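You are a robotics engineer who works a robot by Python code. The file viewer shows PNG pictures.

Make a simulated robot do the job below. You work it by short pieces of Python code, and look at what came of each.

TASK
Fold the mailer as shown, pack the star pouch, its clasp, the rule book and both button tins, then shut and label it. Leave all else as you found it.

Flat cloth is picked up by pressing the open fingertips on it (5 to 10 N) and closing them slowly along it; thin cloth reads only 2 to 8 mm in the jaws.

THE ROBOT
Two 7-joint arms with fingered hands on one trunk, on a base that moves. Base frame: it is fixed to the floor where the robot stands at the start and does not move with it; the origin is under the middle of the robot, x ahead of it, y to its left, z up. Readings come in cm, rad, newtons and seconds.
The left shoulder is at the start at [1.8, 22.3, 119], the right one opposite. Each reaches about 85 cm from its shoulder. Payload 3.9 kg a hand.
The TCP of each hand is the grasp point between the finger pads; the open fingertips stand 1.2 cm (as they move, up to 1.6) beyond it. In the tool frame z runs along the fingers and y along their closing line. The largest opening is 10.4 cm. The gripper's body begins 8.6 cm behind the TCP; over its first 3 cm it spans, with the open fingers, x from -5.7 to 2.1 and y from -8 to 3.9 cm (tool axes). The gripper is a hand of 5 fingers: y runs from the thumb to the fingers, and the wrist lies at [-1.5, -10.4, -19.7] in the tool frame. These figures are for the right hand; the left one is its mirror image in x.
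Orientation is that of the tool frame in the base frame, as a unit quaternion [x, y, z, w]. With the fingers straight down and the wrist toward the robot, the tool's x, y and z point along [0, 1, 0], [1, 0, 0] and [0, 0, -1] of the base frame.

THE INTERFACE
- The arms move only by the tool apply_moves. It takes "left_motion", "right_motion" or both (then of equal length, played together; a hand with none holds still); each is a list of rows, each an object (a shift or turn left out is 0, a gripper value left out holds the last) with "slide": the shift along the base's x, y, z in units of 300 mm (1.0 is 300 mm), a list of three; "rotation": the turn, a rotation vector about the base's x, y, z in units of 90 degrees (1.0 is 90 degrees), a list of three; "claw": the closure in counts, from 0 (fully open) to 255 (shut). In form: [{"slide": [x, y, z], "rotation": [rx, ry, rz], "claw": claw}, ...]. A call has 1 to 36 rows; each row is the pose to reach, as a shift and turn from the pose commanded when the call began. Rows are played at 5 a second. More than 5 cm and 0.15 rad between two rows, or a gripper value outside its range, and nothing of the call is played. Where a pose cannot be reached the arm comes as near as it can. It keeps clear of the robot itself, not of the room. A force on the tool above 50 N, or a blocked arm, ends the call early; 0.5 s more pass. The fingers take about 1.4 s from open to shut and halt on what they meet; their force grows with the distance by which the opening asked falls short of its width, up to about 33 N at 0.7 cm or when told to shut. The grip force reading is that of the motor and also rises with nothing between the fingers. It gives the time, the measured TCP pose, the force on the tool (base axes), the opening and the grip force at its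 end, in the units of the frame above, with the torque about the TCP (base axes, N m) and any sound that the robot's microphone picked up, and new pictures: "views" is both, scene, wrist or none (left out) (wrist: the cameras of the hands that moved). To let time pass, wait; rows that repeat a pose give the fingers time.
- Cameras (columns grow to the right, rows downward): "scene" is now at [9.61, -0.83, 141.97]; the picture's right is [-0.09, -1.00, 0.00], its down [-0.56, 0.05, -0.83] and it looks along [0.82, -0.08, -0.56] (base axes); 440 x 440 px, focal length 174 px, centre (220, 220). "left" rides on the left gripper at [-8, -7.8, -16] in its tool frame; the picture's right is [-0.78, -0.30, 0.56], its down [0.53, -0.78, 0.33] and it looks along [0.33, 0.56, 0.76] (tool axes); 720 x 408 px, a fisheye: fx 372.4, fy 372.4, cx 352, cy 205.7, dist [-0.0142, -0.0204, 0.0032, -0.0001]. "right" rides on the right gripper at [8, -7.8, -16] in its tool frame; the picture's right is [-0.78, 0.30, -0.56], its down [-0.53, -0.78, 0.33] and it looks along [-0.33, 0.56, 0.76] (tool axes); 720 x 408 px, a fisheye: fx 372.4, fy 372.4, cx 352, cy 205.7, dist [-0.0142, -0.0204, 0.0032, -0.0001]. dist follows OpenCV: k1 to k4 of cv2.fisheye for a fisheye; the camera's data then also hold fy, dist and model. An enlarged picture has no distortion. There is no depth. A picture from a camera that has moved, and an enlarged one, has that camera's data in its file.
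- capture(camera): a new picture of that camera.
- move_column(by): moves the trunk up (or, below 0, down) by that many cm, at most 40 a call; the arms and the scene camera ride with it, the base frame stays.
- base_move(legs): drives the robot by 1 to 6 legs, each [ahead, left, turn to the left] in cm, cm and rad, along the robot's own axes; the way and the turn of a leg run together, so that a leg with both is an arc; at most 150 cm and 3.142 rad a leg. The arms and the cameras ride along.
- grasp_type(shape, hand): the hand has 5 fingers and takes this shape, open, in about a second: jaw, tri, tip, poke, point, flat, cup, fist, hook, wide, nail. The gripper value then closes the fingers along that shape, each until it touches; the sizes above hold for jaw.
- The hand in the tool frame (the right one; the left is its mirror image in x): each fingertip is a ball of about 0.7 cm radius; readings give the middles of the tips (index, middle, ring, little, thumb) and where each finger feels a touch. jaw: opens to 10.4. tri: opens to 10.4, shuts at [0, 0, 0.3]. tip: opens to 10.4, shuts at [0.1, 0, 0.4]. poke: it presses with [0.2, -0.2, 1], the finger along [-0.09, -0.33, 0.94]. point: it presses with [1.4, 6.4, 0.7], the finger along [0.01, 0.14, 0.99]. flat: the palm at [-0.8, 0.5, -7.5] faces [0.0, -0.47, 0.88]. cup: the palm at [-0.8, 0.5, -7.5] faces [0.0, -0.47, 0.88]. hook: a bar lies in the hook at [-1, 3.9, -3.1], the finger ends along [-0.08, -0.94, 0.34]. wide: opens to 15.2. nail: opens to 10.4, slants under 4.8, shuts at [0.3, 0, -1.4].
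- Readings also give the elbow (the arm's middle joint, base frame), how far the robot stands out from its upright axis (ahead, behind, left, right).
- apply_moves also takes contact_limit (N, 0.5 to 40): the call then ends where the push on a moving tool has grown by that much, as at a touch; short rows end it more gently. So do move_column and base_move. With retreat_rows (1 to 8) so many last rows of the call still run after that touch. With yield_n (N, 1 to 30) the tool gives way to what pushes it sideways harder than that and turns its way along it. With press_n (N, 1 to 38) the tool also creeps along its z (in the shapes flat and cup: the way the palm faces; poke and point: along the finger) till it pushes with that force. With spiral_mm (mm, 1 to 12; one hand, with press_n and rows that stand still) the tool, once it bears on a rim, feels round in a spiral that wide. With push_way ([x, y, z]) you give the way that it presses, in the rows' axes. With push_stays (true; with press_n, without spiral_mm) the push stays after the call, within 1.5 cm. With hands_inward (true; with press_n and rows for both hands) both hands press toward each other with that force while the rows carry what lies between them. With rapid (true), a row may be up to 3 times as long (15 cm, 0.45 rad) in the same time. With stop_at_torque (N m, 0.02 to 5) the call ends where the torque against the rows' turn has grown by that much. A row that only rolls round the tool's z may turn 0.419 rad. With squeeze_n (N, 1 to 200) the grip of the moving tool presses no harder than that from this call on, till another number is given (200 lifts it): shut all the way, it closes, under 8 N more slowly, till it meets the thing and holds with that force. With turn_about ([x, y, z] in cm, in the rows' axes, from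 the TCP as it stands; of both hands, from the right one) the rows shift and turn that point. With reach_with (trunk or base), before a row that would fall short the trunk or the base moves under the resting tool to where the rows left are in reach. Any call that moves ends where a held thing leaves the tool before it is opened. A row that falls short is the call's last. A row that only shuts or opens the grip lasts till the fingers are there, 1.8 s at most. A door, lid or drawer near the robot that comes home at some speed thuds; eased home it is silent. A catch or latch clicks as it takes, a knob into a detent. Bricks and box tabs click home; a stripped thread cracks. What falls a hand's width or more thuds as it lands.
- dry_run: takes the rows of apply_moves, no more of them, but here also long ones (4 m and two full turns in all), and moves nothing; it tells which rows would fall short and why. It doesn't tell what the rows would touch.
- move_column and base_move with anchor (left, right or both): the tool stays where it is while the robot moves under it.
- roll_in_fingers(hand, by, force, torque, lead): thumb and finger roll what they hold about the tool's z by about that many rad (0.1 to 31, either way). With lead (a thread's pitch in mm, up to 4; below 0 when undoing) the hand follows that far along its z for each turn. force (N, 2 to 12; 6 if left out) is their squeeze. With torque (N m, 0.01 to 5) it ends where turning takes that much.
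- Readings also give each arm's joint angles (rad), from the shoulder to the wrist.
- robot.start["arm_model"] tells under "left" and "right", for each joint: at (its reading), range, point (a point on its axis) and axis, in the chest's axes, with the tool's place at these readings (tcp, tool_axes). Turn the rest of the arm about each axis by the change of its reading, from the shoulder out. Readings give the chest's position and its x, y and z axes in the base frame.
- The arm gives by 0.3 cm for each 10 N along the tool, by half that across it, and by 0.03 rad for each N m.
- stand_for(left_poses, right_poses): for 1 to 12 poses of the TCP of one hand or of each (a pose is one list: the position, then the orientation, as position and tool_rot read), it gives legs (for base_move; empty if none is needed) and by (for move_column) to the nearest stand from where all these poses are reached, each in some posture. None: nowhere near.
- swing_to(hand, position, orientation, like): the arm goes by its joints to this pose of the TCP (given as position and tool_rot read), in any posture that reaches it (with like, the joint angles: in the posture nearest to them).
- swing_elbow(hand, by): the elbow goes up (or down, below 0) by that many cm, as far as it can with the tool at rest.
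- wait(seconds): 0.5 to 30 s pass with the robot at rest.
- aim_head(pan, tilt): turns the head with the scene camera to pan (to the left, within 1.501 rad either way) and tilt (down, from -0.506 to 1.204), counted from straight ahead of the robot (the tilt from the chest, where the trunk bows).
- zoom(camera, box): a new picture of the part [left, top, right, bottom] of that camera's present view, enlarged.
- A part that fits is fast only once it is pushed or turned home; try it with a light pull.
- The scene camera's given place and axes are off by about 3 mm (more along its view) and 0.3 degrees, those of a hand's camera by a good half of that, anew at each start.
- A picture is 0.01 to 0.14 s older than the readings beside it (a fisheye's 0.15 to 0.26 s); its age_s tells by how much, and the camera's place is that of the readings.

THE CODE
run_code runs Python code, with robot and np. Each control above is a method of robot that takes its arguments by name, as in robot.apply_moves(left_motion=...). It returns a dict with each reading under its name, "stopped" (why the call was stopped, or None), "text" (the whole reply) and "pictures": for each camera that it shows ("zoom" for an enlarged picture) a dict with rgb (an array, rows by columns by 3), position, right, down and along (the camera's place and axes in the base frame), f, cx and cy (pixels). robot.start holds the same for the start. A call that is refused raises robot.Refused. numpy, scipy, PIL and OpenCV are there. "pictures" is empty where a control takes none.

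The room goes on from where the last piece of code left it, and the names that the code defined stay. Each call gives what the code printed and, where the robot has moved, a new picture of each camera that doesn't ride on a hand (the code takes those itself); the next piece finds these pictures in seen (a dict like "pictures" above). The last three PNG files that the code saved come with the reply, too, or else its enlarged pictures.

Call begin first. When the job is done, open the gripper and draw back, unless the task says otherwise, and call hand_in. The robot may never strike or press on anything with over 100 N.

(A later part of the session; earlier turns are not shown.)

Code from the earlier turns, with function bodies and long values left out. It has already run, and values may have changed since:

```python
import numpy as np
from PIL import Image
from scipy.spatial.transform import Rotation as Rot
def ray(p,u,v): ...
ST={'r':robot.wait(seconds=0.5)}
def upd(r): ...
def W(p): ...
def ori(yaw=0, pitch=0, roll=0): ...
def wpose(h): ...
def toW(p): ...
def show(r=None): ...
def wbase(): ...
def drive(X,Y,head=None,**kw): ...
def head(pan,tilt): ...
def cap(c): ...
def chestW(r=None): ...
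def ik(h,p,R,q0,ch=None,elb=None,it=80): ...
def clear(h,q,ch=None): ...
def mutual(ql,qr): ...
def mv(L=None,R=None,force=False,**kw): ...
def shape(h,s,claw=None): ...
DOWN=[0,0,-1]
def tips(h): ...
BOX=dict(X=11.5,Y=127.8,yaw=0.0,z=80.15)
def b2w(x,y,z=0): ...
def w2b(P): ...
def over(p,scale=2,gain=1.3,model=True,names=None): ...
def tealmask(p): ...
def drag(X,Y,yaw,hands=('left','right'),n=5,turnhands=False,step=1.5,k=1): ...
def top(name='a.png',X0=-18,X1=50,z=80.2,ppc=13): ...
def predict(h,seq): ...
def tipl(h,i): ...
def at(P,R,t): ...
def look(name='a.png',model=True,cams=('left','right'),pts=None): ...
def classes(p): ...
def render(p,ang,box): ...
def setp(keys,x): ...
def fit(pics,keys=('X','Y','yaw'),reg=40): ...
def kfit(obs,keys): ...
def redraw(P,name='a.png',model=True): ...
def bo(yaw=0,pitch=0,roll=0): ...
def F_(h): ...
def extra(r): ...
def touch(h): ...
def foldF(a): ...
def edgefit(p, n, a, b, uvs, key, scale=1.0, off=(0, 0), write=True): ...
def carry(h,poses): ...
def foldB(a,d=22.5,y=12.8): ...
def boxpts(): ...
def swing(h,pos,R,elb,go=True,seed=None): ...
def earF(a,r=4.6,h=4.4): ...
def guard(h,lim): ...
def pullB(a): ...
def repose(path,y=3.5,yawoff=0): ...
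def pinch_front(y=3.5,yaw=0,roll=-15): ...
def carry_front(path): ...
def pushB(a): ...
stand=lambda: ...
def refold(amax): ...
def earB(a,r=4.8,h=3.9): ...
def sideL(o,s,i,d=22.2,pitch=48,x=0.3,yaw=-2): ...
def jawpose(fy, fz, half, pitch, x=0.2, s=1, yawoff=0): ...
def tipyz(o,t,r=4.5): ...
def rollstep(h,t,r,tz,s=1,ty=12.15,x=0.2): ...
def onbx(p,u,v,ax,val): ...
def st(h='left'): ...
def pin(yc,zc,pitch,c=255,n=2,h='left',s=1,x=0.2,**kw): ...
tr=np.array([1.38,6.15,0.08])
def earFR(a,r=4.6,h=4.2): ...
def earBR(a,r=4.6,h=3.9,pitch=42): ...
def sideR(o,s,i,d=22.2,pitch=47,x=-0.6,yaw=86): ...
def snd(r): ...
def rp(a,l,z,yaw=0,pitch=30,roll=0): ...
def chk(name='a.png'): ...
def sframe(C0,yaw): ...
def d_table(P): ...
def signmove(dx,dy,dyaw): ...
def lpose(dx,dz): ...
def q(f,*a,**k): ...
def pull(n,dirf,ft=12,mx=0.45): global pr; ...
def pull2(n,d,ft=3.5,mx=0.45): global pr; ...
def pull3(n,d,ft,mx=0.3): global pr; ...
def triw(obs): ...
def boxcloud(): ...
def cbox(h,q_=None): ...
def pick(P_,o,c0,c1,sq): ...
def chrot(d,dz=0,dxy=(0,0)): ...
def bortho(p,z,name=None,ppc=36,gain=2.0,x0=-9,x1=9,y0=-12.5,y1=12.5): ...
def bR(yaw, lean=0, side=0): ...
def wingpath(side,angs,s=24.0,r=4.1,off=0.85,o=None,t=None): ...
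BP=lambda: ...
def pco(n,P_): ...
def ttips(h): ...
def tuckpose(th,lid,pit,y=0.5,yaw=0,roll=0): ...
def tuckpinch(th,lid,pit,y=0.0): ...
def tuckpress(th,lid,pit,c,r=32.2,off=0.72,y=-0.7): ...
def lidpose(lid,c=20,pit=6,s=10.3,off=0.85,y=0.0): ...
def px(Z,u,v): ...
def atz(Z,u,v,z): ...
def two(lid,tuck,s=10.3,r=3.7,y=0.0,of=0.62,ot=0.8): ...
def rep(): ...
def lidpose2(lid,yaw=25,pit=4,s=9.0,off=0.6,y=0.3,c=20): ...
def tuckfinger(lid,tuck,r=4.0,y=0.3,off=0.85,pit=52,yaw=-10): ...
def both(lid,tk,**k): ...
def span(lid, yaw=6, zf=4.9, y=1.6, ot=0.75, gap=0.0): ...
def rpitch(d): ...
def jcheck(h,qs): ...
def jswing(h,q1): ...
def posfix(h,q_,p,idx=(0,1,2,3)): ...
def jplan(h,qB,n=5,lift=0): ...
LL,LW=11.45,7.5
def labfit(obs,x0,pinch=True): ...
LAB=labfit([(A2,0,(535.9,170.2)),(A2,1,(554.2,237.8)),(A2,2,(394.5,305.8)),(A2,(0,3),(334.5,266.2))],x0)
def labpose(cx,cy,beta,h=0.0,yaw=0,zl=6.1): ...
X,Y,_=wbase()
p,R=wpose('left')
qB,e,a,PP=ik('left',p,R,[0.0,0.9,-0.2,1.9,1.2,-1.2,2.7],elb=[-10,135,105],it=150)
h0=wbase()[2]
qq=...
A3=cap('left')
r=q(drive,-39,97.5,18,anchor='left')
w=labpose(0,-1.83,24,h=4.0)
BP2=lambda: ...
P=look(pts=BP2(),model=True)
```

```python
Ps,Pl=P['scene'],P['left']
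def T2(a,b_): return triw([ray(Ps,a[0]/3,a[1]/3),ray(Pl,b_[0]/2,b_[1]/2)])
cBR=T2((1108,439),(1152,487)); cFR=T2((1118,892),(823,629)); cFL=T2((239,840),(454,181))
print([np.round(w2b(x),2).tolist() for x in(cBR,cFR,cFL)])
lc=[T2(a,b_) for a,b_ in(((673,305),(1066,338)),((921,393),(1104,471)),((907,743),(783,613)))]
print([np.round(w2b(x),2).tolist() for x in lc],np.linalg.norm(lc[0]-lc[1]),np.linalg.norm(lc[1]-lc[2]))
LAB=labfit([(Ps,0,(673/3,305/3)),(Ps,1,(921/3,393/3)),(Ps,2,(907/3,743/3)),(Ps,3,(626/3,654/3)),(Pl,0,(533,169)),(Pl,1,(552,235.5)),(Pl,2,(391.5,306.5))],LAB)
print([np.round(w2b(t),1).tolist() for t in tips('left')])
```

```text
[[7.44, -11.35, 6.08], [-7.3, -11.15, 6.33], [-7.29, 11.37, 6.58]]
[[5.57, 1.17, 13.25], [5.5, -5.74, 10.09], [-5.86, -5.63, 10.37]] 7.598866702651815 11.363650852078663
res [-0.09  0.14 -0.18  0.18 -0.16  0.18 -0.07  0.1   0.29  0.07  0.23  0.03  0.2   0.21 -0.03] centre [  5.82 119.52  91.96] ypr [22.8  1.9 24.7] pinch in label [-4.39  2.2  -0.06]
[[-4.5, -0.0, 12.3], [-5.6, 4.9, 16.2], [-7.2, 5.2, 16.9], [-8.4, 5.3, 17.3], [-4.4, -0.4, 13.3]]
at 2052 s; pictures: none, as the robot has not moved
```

```python
def labpose(cx,cy,beta,h=0.0,yaw=-0.3,zl=6.05,slope=1.5):
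    Qb=Rot.from_euler('z',BOX['yaw']+yaw,degrees=True)*Rot.from_euler('y',-slope,degrees=True); Q=Qb*Rot.from_euler('x',beta,degrees=True)
    e=b2w(cx,cy,zl+h)+Qb.apply([0,-LW/2,0]); c_=e+Q.apply([0,LW/2,0]); R_=Q*LAB[1].inv(); return (c_-R_.apply(LAB[0]),R_)
orr=bo(14,8)
pf=lambda dz: at(b2w(-2.6,-5.1,7.05+dz),orr,tr)
mv(R=[([14,98,120],ori(20,22)),pf(12),pf(3)],dry=True)
mv(R=[([14,98,120],ori(20,22)),pf(12)],step=3,quiet=True)
w=labpose(0.07,-1.8,24,h=0.8); mv(L=[w],step=0.8,quiet=True)
mv(R=[pf(2.5)],step=1.5,quiet=True); print(touch('left'),mutual(ST['r']['left_joint angles'],ST['r']['right_joint angles']),clear('right',ST['r']['right_joint angles']))
upd(robot.wait(seconds=0.5)); P=look(pts=BP2(),model=False); over(P['scene'],3,1.2,False).save('b.png'); over(P['left'],2,1.1,False).save('c.png')
```

```text
pred right (6.0, 'hand-sign') err 0.0 elb [ -1.  74. 116.] [ 1.18  0.41 -1.82  1.9   0.27 -1.18  1.53]
mutual (8.5, 'Lhand-Rhand')
every row is in reach
right fingertips at the last pose, as now bent (base frame): [[110.7, 35.3, 90.4], [103.0, 37.6, 95.0], [101.9, 36.4, 95.6], [101.2, 35.4, 96.0], [107.8, 37.5, 92.6]]
['left_touch: [[-0.09, -0.01, 0.23], -, -, -, [-0.08, -0.02, 0.3]]'] (9.1, 'Lhand-Rhand') (5.8, 'hand-sign')
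at 2061 s; pictures: scene, a.png, b.png, c.png
```

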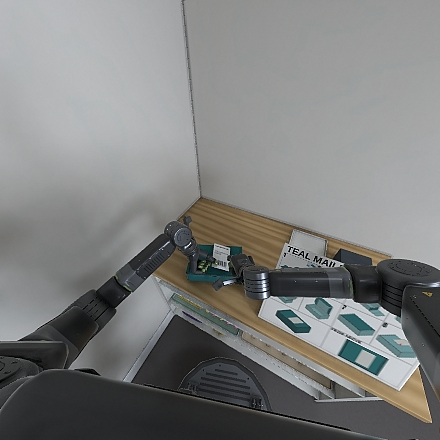

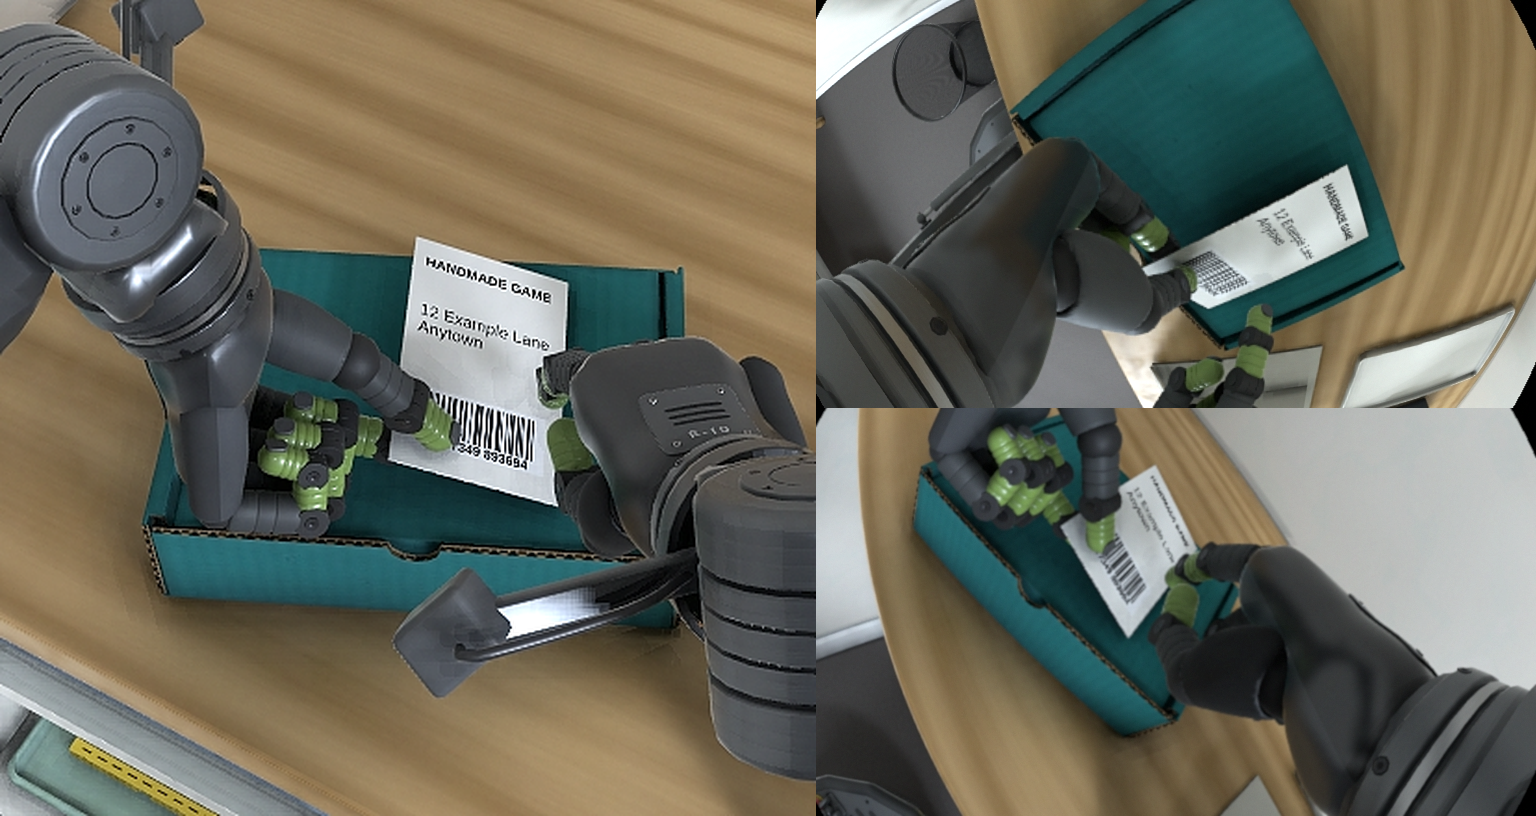

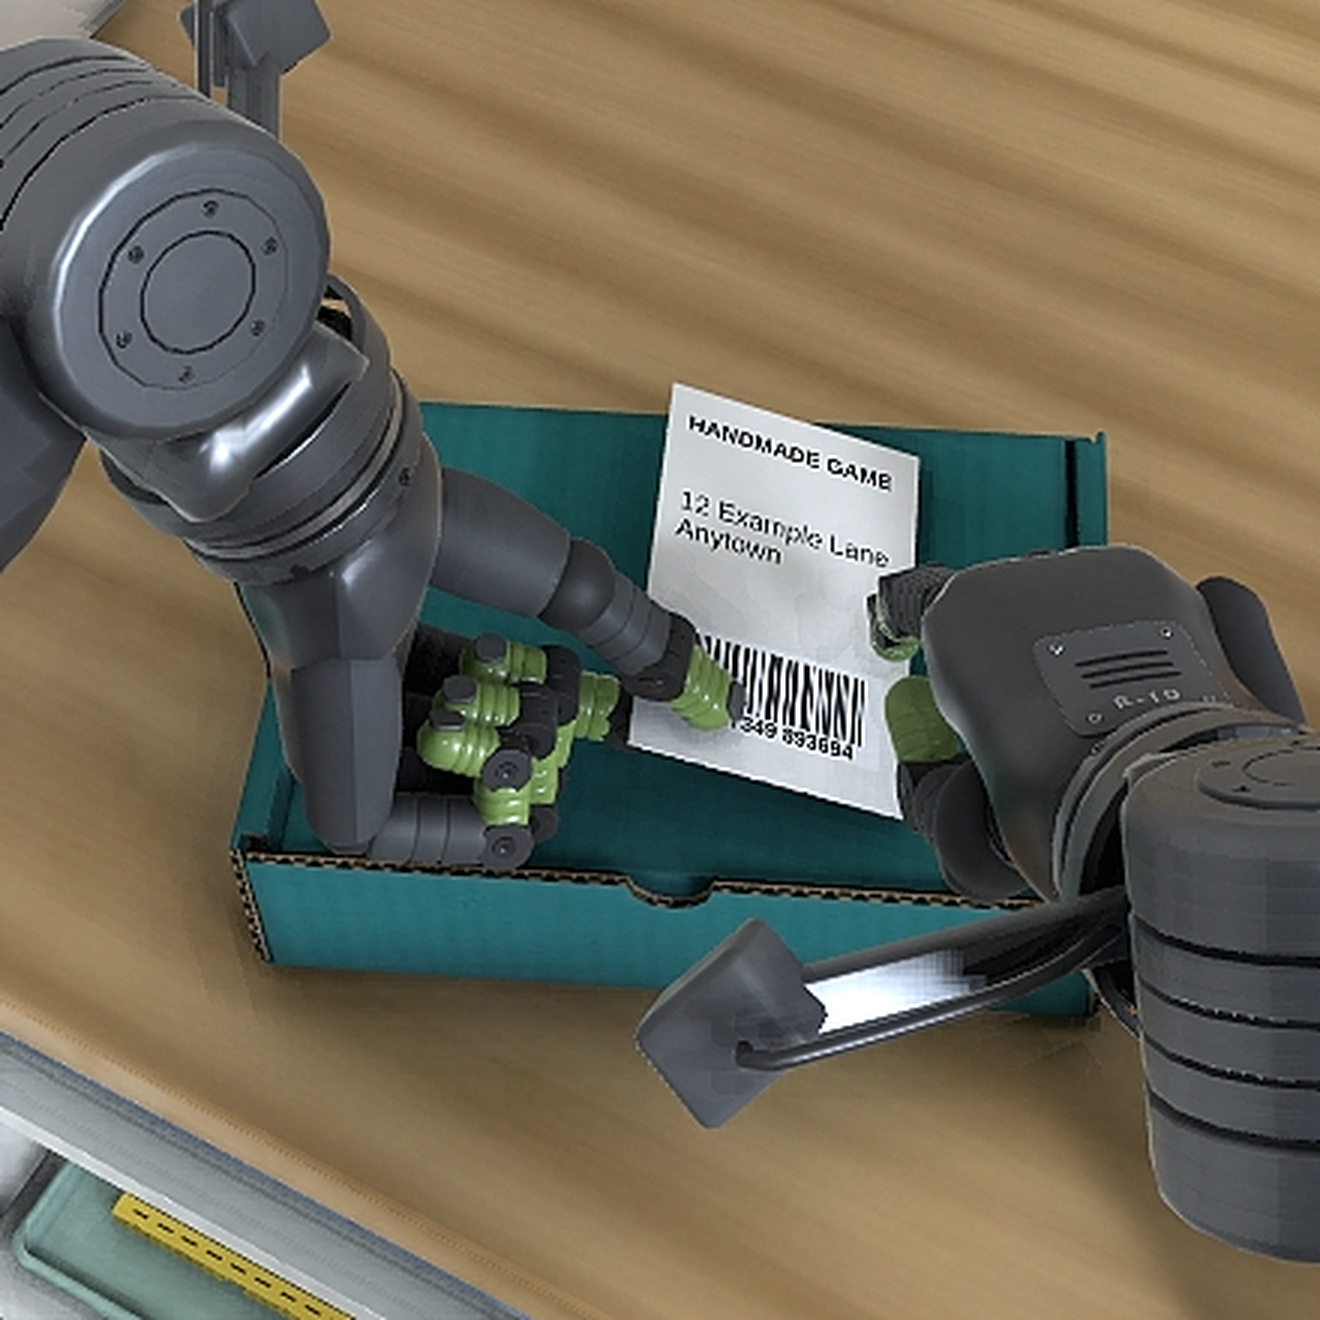

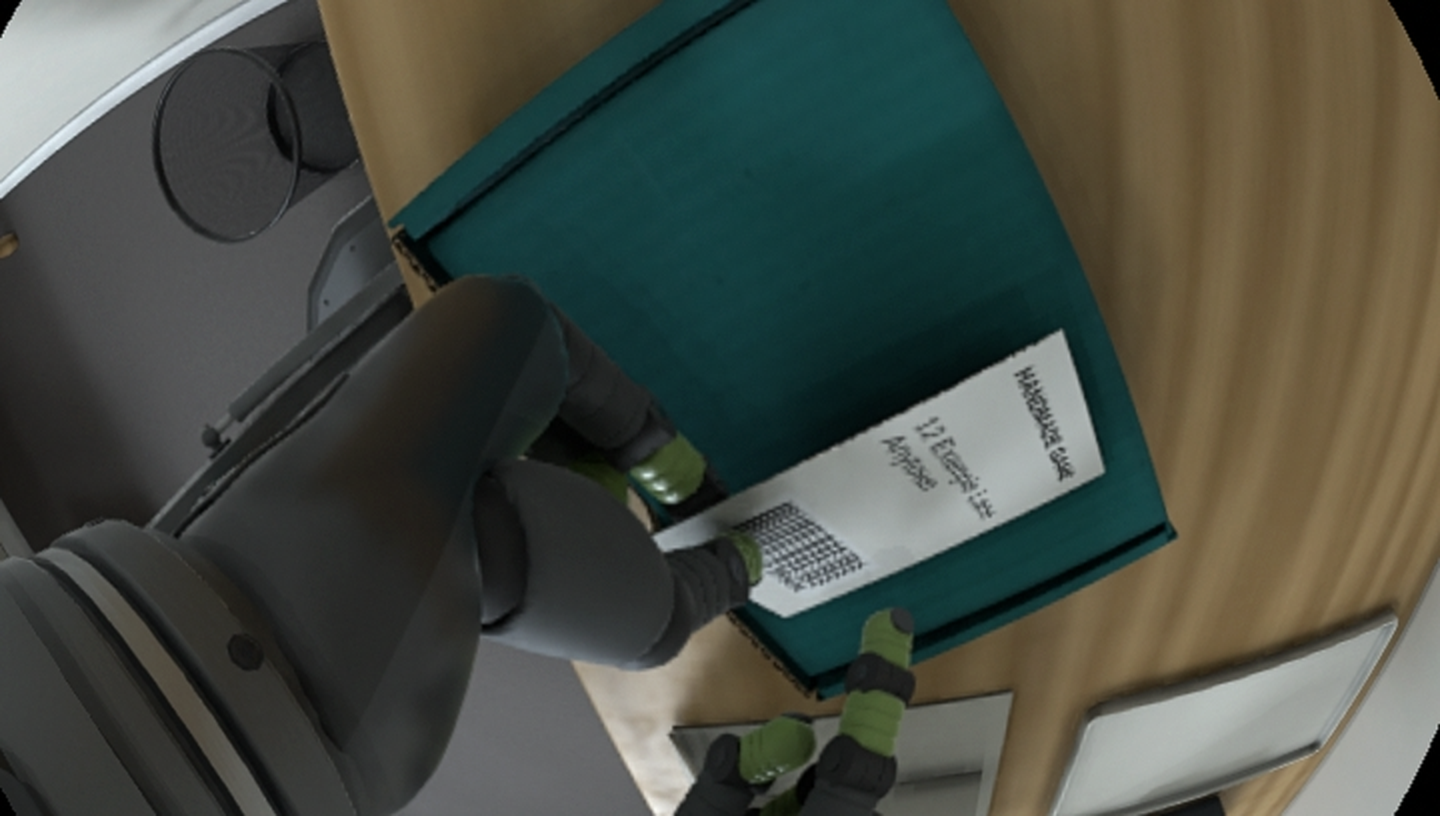

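```python
Ps,Pl=P['scene'],P['left']
print([np.round(w2b(T2(a,b_)),2).tolist() for a,b_ in(((1104,436),(1178,537)),((236,836),(388,222)))])
print([np.round(w2b(T2(a,b_)),2).tolist() for a,b_ in(((674,382),(1061,329)),((919,459),(1105,471)),((901,818),(785,617)))])
LAB=labfit([(Ps,0,(674/3,382/3)),(Ps,1,(919/3,459/3)),(Ps,2,(901/3,818/3)),(Ps,3,(628/3,742/3)),(Pl,0,(530.5,164.5)),(Pl,1,(552.5,235.5)),(Pl,2,(392.5,308.5))],LAB)
print(np.round(w2b(tips('right')[0]),2))
```

```text
[[7.57, -11.41, 6.0], [-7.24, 11.38, 6.5]]
[[5.6, 1.15, 9.69], [5.66, -5.94, 6.8], [-5.76, -5.75, 6.67]]
res [-0.09  0.19 -0.16  0.15 -0.09  0.1  -0.07  0.09  0.33  0.07  0.17  0.02  0.14  0.13 -0.03] centre [  5.93 119.47  88.3 ] ypr [22.4 -0.5 21.8] pinch in label [-4.47  2.3  -0.05]
[-2.38 -5.26  9.66]
at 2061 s; pictures: none, as the robot has not moved
```

```python
w=labpose(0.08,-1.8,23,h=0.0); mv(L=[w],step=0.25,astep=1,contact_limit=3,quiet=True); print(touch('left'),F_('left'))
mv(R=[at(b2w(-2.6,-4.95,7.6),orr,tr)],step=0.5,quiet=True); print(touch('right'),np.round(w2b(tips('right')[0]),2))
r=upd(robot.apply_moves(right_motion=[{}]*12,press_n=2.5,push_way=DOWN)); extra(r); print(touch('right'),r.get('right_mean force'),np.round(w2b(tips('right')[0]),2),touch('left'))
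P=look(pts=BP2(),model=False); over(P['left'],2,1.1,False).save('c.png')
```

```text
['left_touch: [[-0.05, -0.01, 0.28], -, -, -, [-0.15, 0.03, 0.32]]'] [ 0.5 -0.6  0.2]
[] [-2.58 -4.91  7.73]
['right_touch: [[1.87, 6.73, 0.5], -, -, -, -]'] [-0.32, 0.11, 0.86] [-2.61 -4.93  6.9 ] ['left_touch: [[-0.12, 0.03, 0.31], -, -, -, [-0.16, -0.04, 0.28]]']
at 2066 s; pictures: scene, a.png, c.png
```

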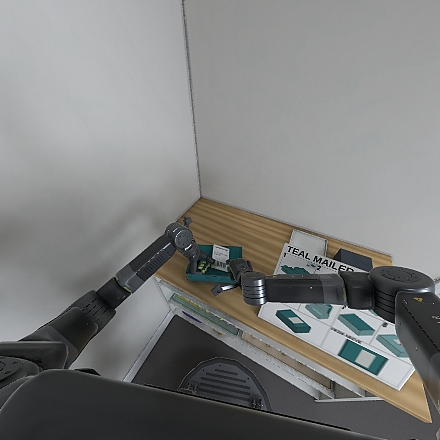

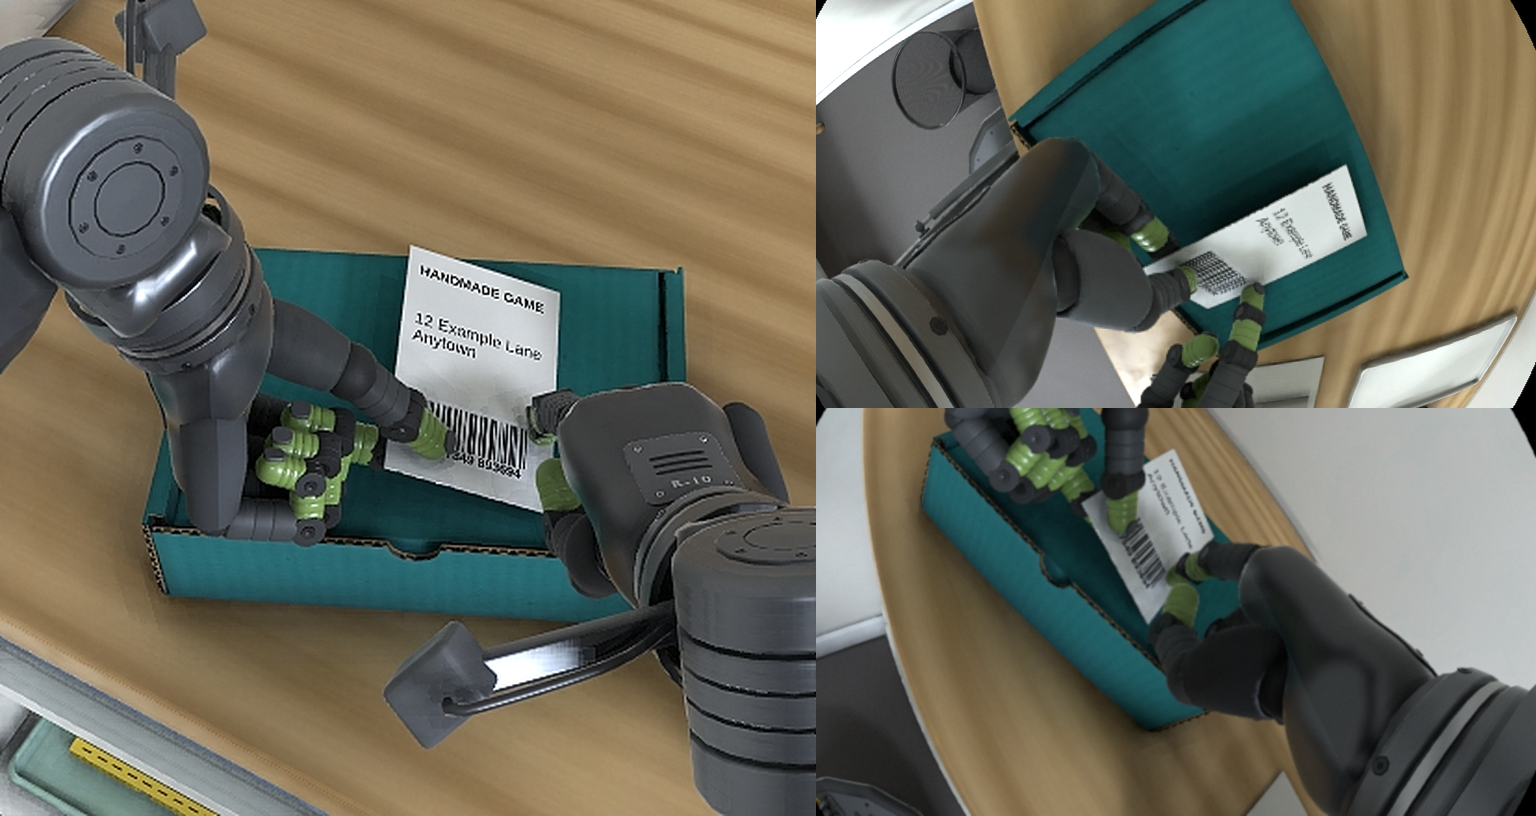

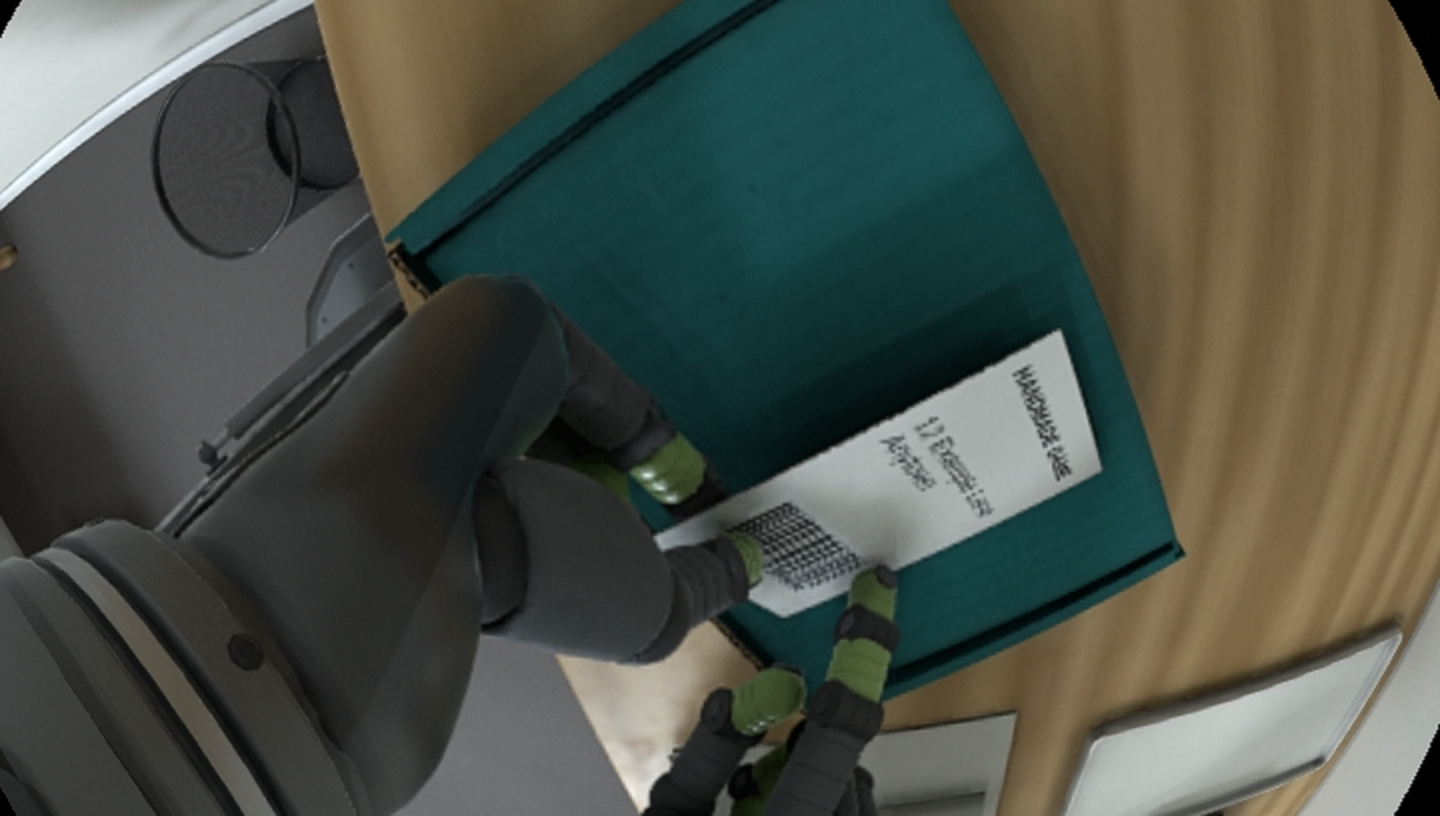

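```python
r=upd(robot.apply_moves(right_motion=[{}]*5,press_n=3,push_way=DOWN,push_stays=True)); print(touch('right'),r.get('right_mean force'),np.round(w2b(tips('right')[0]),2))
r=upd(robot.apply_moves(left_motion=[{'claw':228}]*2)); extra(r); print(touch('left'),touch('right'),np.round(w2b(tips('right')[0]),2))
A4=cap('left'); bx=Rot.from_euler('z',BOX['yaw'],degrees=True)
p,R=wpose('left'); mv(L=[(p+bx.apply([-0.5,1.6,0.0]),R),(p+bx.apply([-1.2,4.0,0.1]),R)],step=0.35,quiet=True); print(touch('left'),touch('right'),np.round(w2b(tips('right')[0]),2),F_('right'))
upd(robot.wait(seconds=0.5)); P=look(pts=BP2(),model=False); over(A4,2,1.1,False).save('c.png')
```

```text
['right_touch: [[1.91, 6.79, 0.59], -, -, -, -]'] [-1.05, -0.39, 3.18] [-2.58 -4.95  6.93]
['left_touch: [[0.01, 0.72, 0.16], -, -, -, -]'] ['right_touch: [[1.8, 6.6, 0.58], -, -, -, -]'] [-2.77 -4.95  6.77]
[] ['right_touch: [[1.32, 6.17, 0.55], -, -, -, -]'] [-2.67 -4.89  6.55] [-0.3  0.   3.6]
at 2072 s; pictures: scene, a.png, c.png
```

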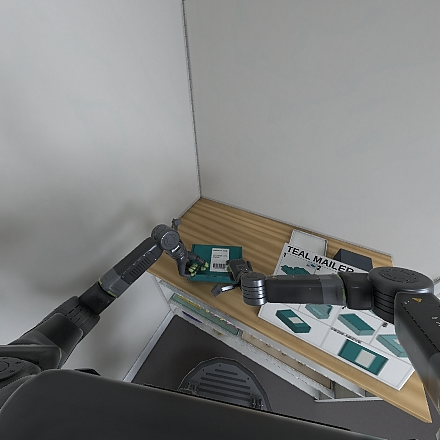

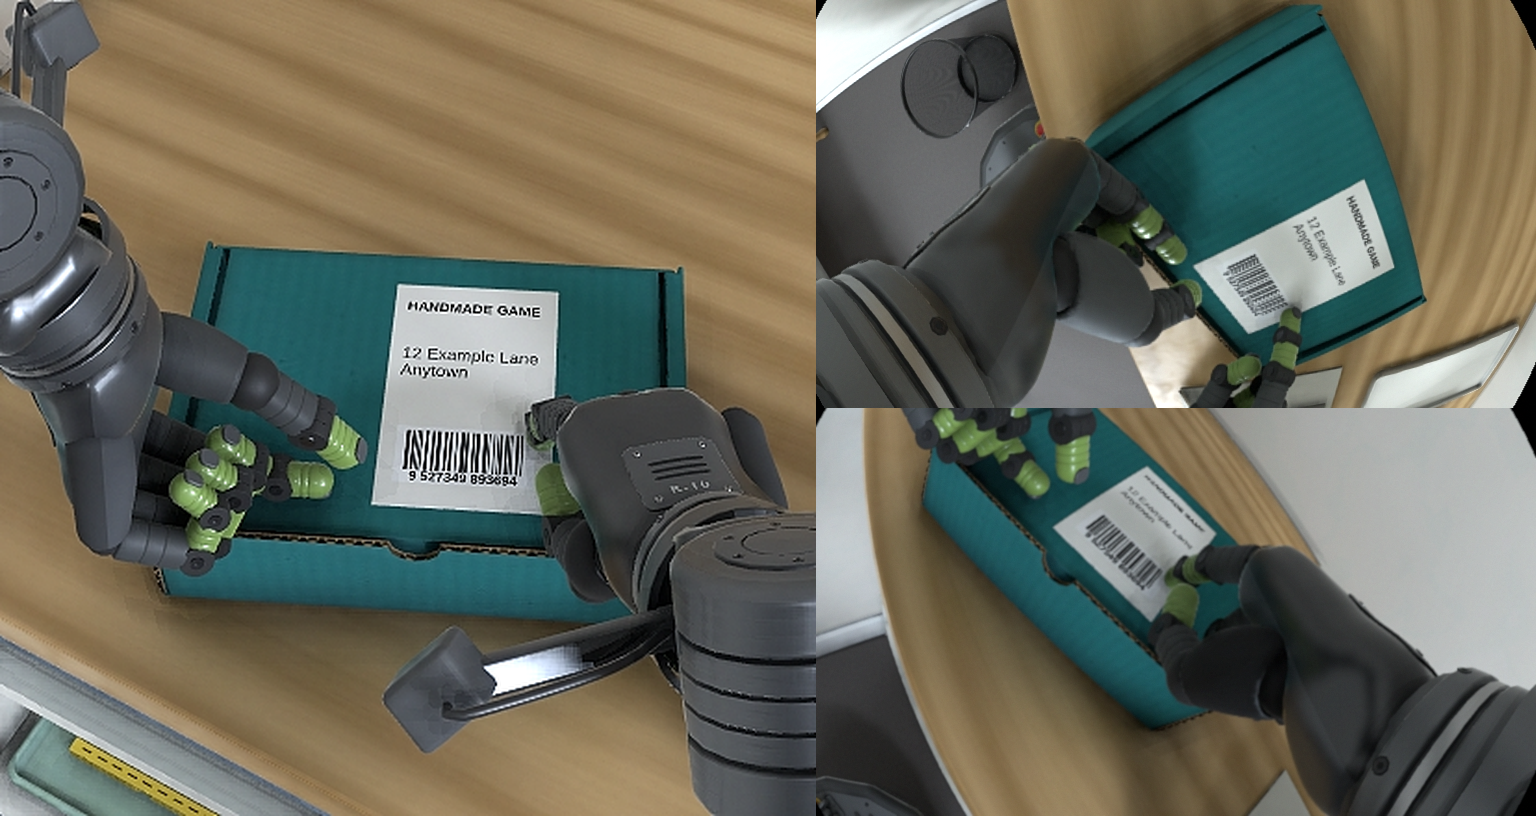

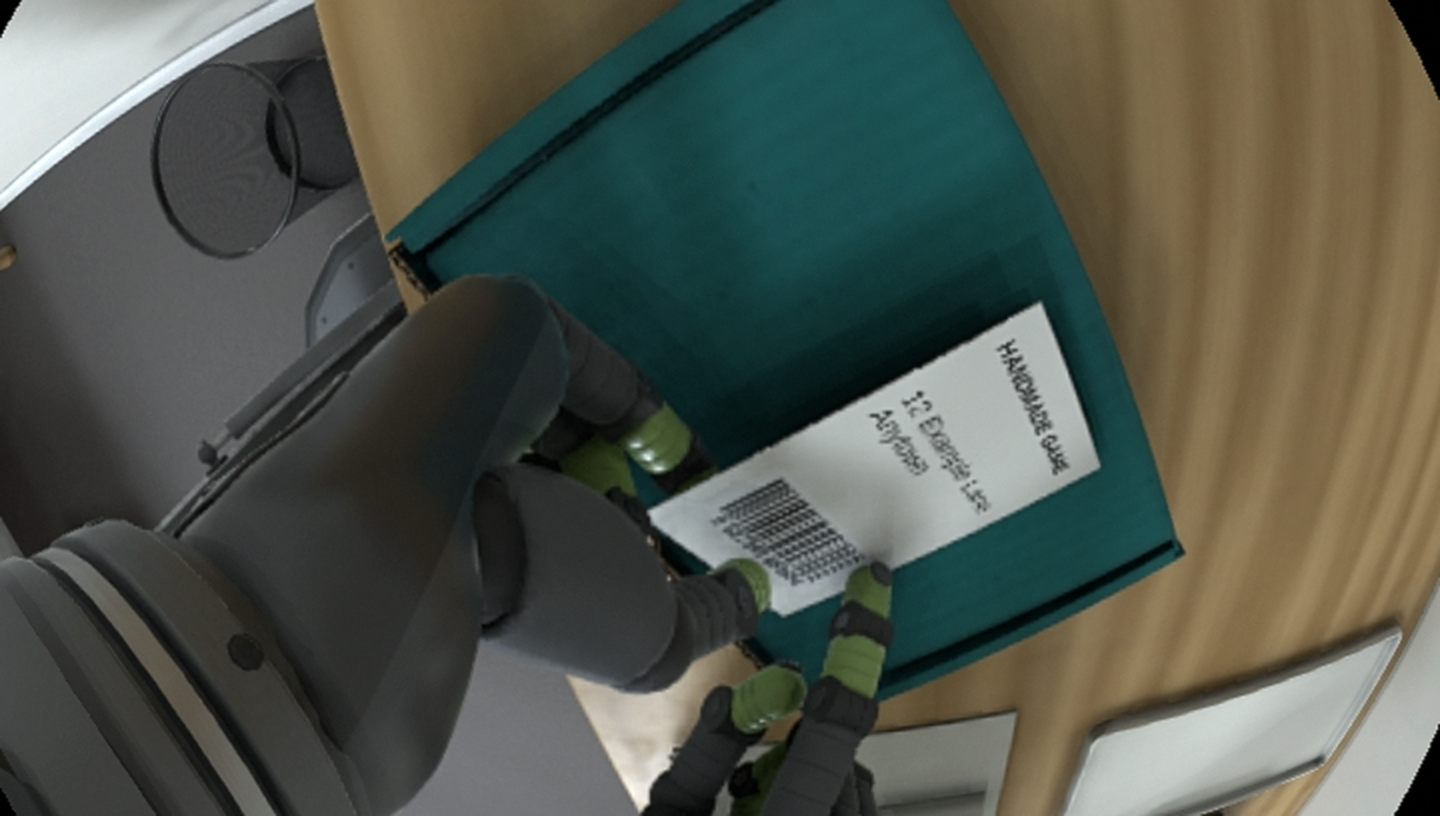

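```python
p,R=wpose('left'); pr,Rr=wpose('right')
mv(L=[(p+bx.apply([0,4,5]),R)],R=[(pr+bx.apply([0,-2,6]),Rr)],step=1,quiet=True)
upd(robot.wait(seconds=0.6)); P=look(pts=BP2(),model=False)
I=Image.new('RGB',(900,1300)); I.paste(bortho(P['scene'],6.05,gain=1.2),(0,0)); I.paste(bortho(P['left'],6.05,gain=1.3),(0,650)); I.save('b.png')
```

```text
at 2075 s; pictures: scene, a.png, b.png
```

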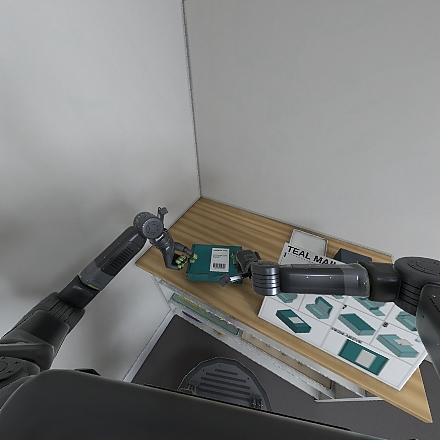

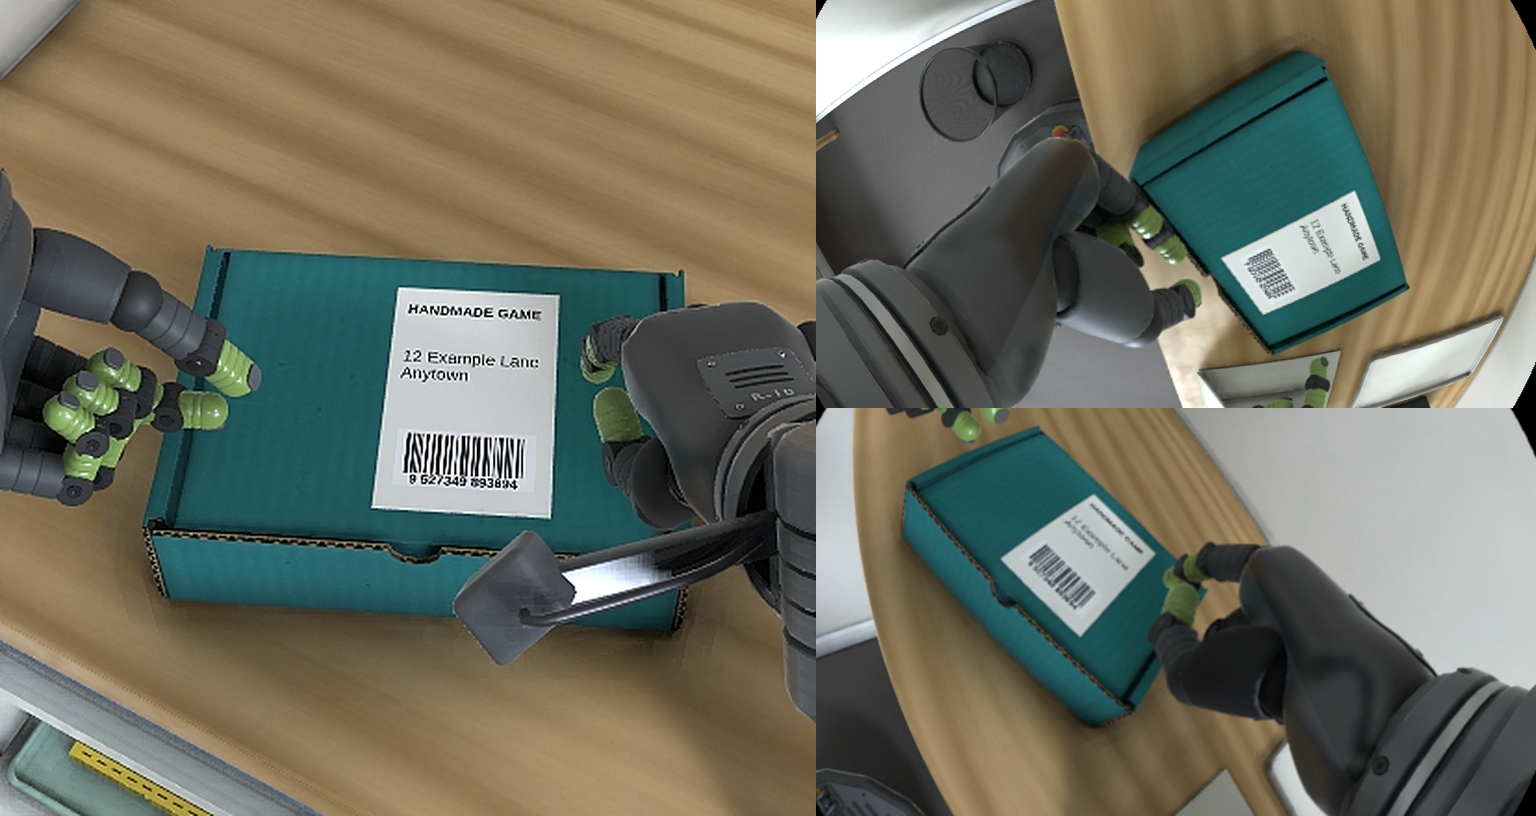

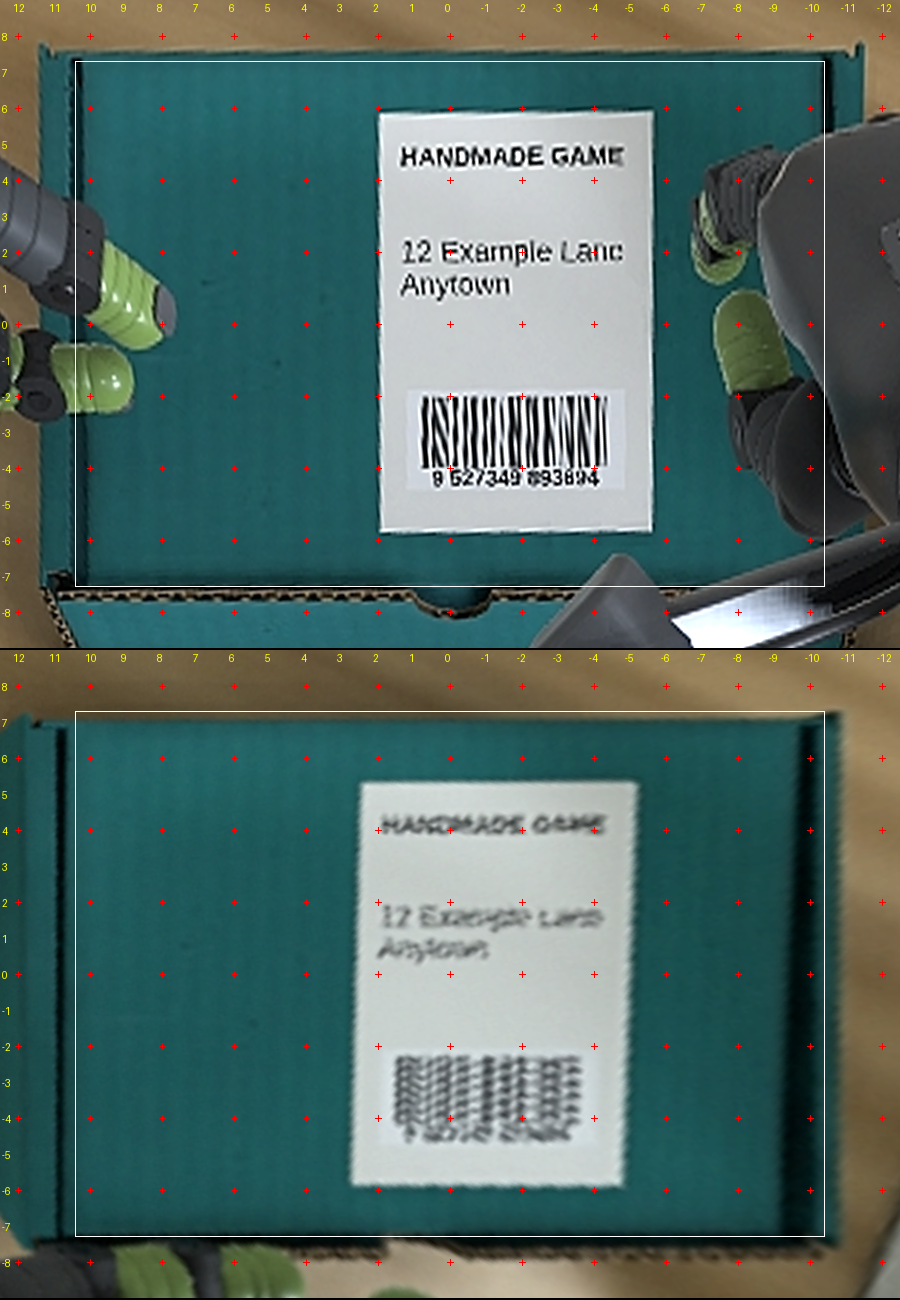

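```python
p,R=wpose('left'); mv(L=[(p+bx.apply([-2,4,4]),R)],step=1.5,quiet=True)
orr=bo(10,14)
def dab(x,y,n):
    zs=6.0+0.03*x+0.72
    mv(R=[at(b2w(x,y,zs+1.3),orr,tr),at(b2w(x,y,zs+0.15),orr,tr)],step=1.0,quiet=True)
    r=upd(robot.apply_moves(right_motion=[{}]*9,press_n=n,push_way=DOWN)); extra(r); print((x,y),r.get('right_mean force'),F_('right'),np.round(w2b(tips('right')[0]),2),clear('right',r['right_joint angles']))
    p,R=wpose('right'); mv(R=[(p+[0,0,1.5],R)],step=0.6,quiet=True)
for x,y,n in ((0,-1.85,9),(4.4,0.6,8),(4.4,-4.3,8),(0,-4.5,7),(-4.3,-4.3,6),(-4.3,0.6,6),(0,0.8,7),(2.5,-1.85,9),(-2.5,-1.85,7)): dab(x,y,n)
pr,Rr=wpose('right'); mv(R=[(b2w(-2,-9,17),bo(10,14))],step=1.5,quiet=True)
upd(robot.wait(seconds=0.6)); P=look(pts=BP2(),model=False); bortho(P['scene'],6.05,'b.png',gain=1.2)
```

```text
(0, -1.85) [-1.68, 0.71, 6.17] [-1.3 -2.   8.9] [ 0.11 -1.39  6.53] (5.4, 'upper-sign')
(4.4, 0.6) [-2.11, 0.33, 5.14] [-1.  -2.   7.6] [4.74 0.72 6.86] (5.7, 'upper-sign')
(4.4, -4.3) [-1.67, 0.37, 5.42] [-0.2 -2.5  7.7] [ 4.52 -4.25  6.55] (4.6, 'fore-sign')
(0, -4.5) [-1.39, 0.4, 4.32] [-0.8 -2.4  6.9] [ 0.21 -4.31  6.58] (5.2, 'upper-sign')
(-4.3, -4.3) [-1.37, 0.35, 4.17] [-0.9 -1.7  6.2] [-4.38 -4.4   6.28] (5.5, 'upper-sign')
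(-4.3, 0.6) [-0.45, 0.02, 2.86] [-0.8 -0.9  6.5] [-4.05  0.69  6.36] (5.6, 'upper-sign')
(0, 0.8) [-0.97, 0.21, 4.39] [-1.  -1.3  7.4] [0.12 0.97 6.45] (5.7, 'upper-sign')
(2.5, -1.85) [-1.91, 0.95, 5.98] [-1.2 -1.4  8.8] [ 2.44 -1.76  6.43] (5.4, 'upper-sign')
(-2.5, -1.85) [-0.99, 0.18, 4.42] [-0.3 -1.1  7.9] [-2.23 -1.83  6.47] (5.6, 'upper-sign')
at 2126 s; pictures: scene, a.png, b.png
```

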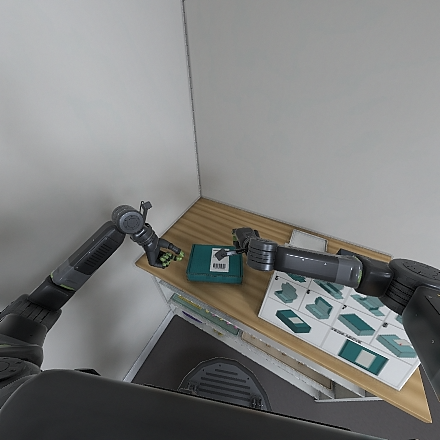

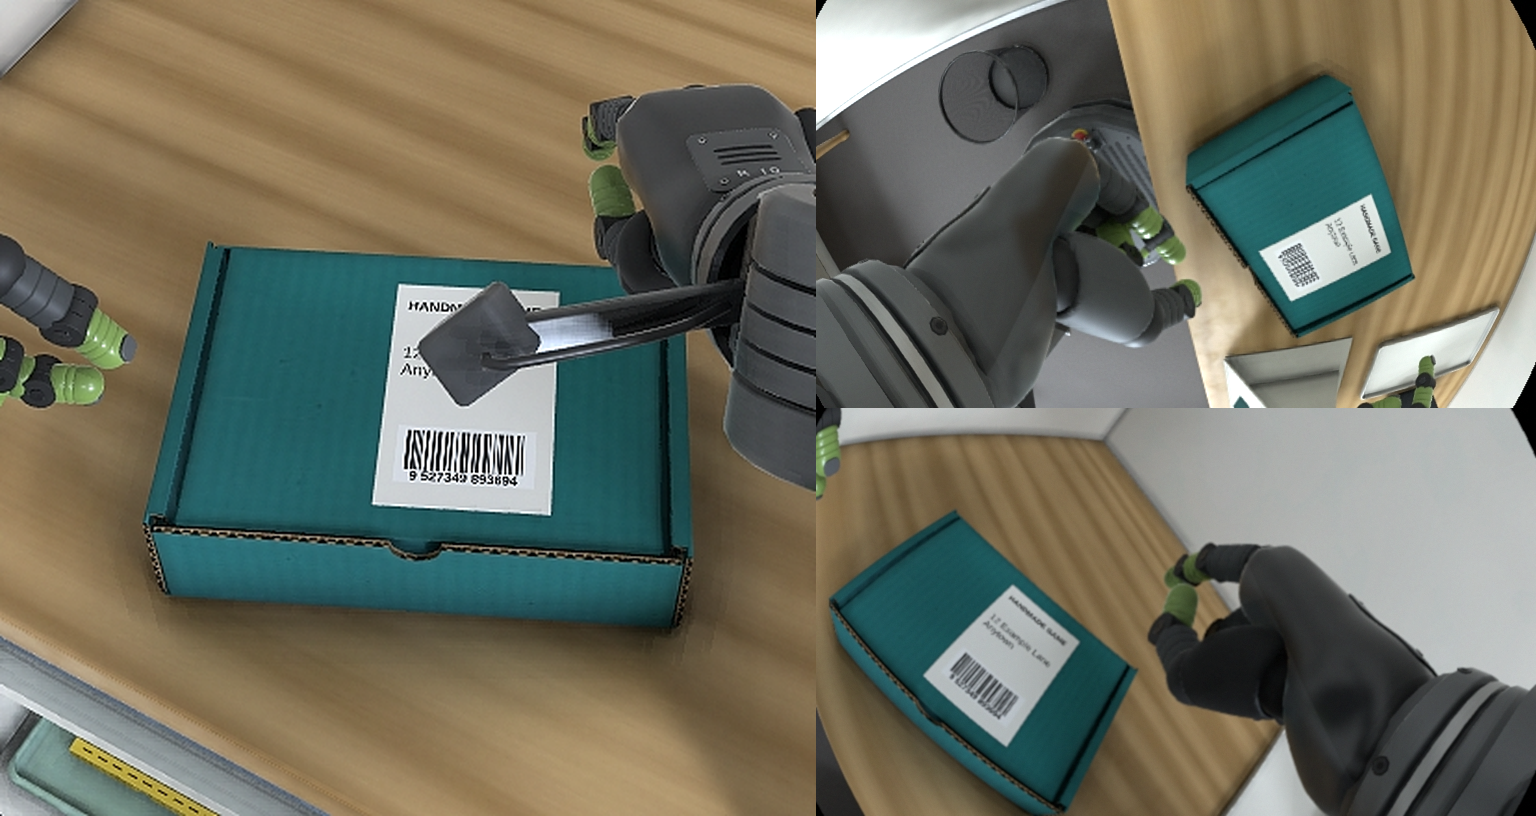

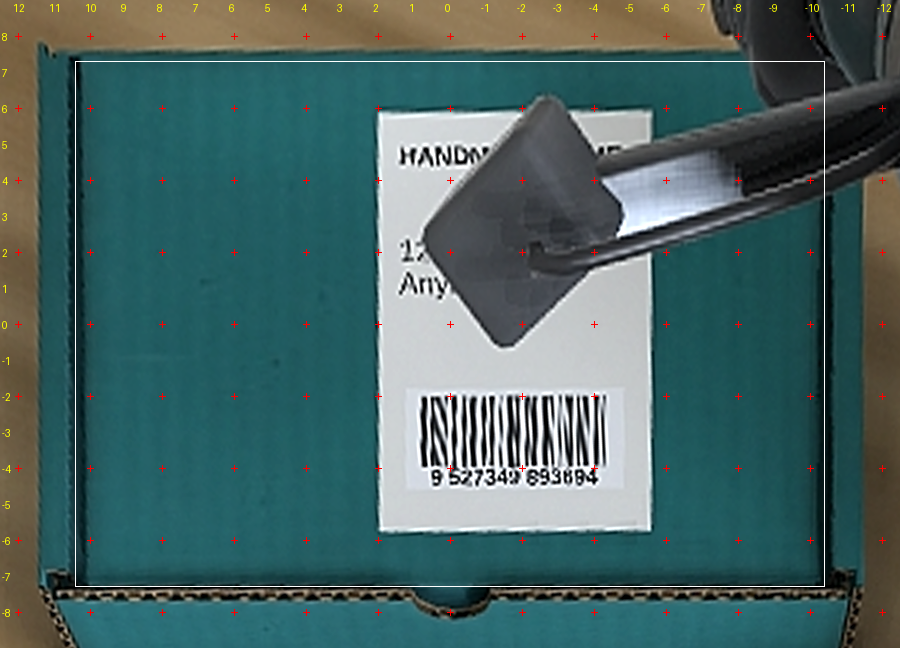

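```python
orr=bo(10,30)
mv(R=[at(b2w(0.5,-1.85,9),orr,tr),at(b2w(0.5,-1.85,6.9),orr,tr)],step=1.0,quiet=True)
r=upd(robot.apply_moves(right_motion=[{}]*9,press_n=2.5,push_way=DOWN)); print(touch('right'),F_('right'),np.round(w2b(tips('right')[0]),2))
p,R=wpose('right'); mv(R=[(p+bx.apply([1.0,0,0]),R)],step=0.15,press_n=2.5,push_way=DOWN,quiet=True); print(touch('right'),F_('right'),np.round(w2b(tips('right')[0]),2))
p,R=wpose('right'); mv(R=[(p+[0,0,2],R),(b2w(0,-16,24),bo(10,18))],step=1.5,quiet=True)
upd(robot.wait(seconds=0.6)); P=look(pts=BP2(),model=False); bortho(P['scene'],6.05,'b.png',gain=1.2,x0=-9,x1=10)
```

```text
['right_touch: [-, -, -, -, [1.55, 0.55, -2.06]]'] [-0.6 -1.2  2.9] [ 0.59 -1.72  6.91]
['right_touch: [-, -, -, -, [1.57, 0.38, -1.97]]'] [-0.5 -0.   2.6] [ 1.4  -1.71  7.14]
at 2138 s; pictures: scene, a.png, b.png
```

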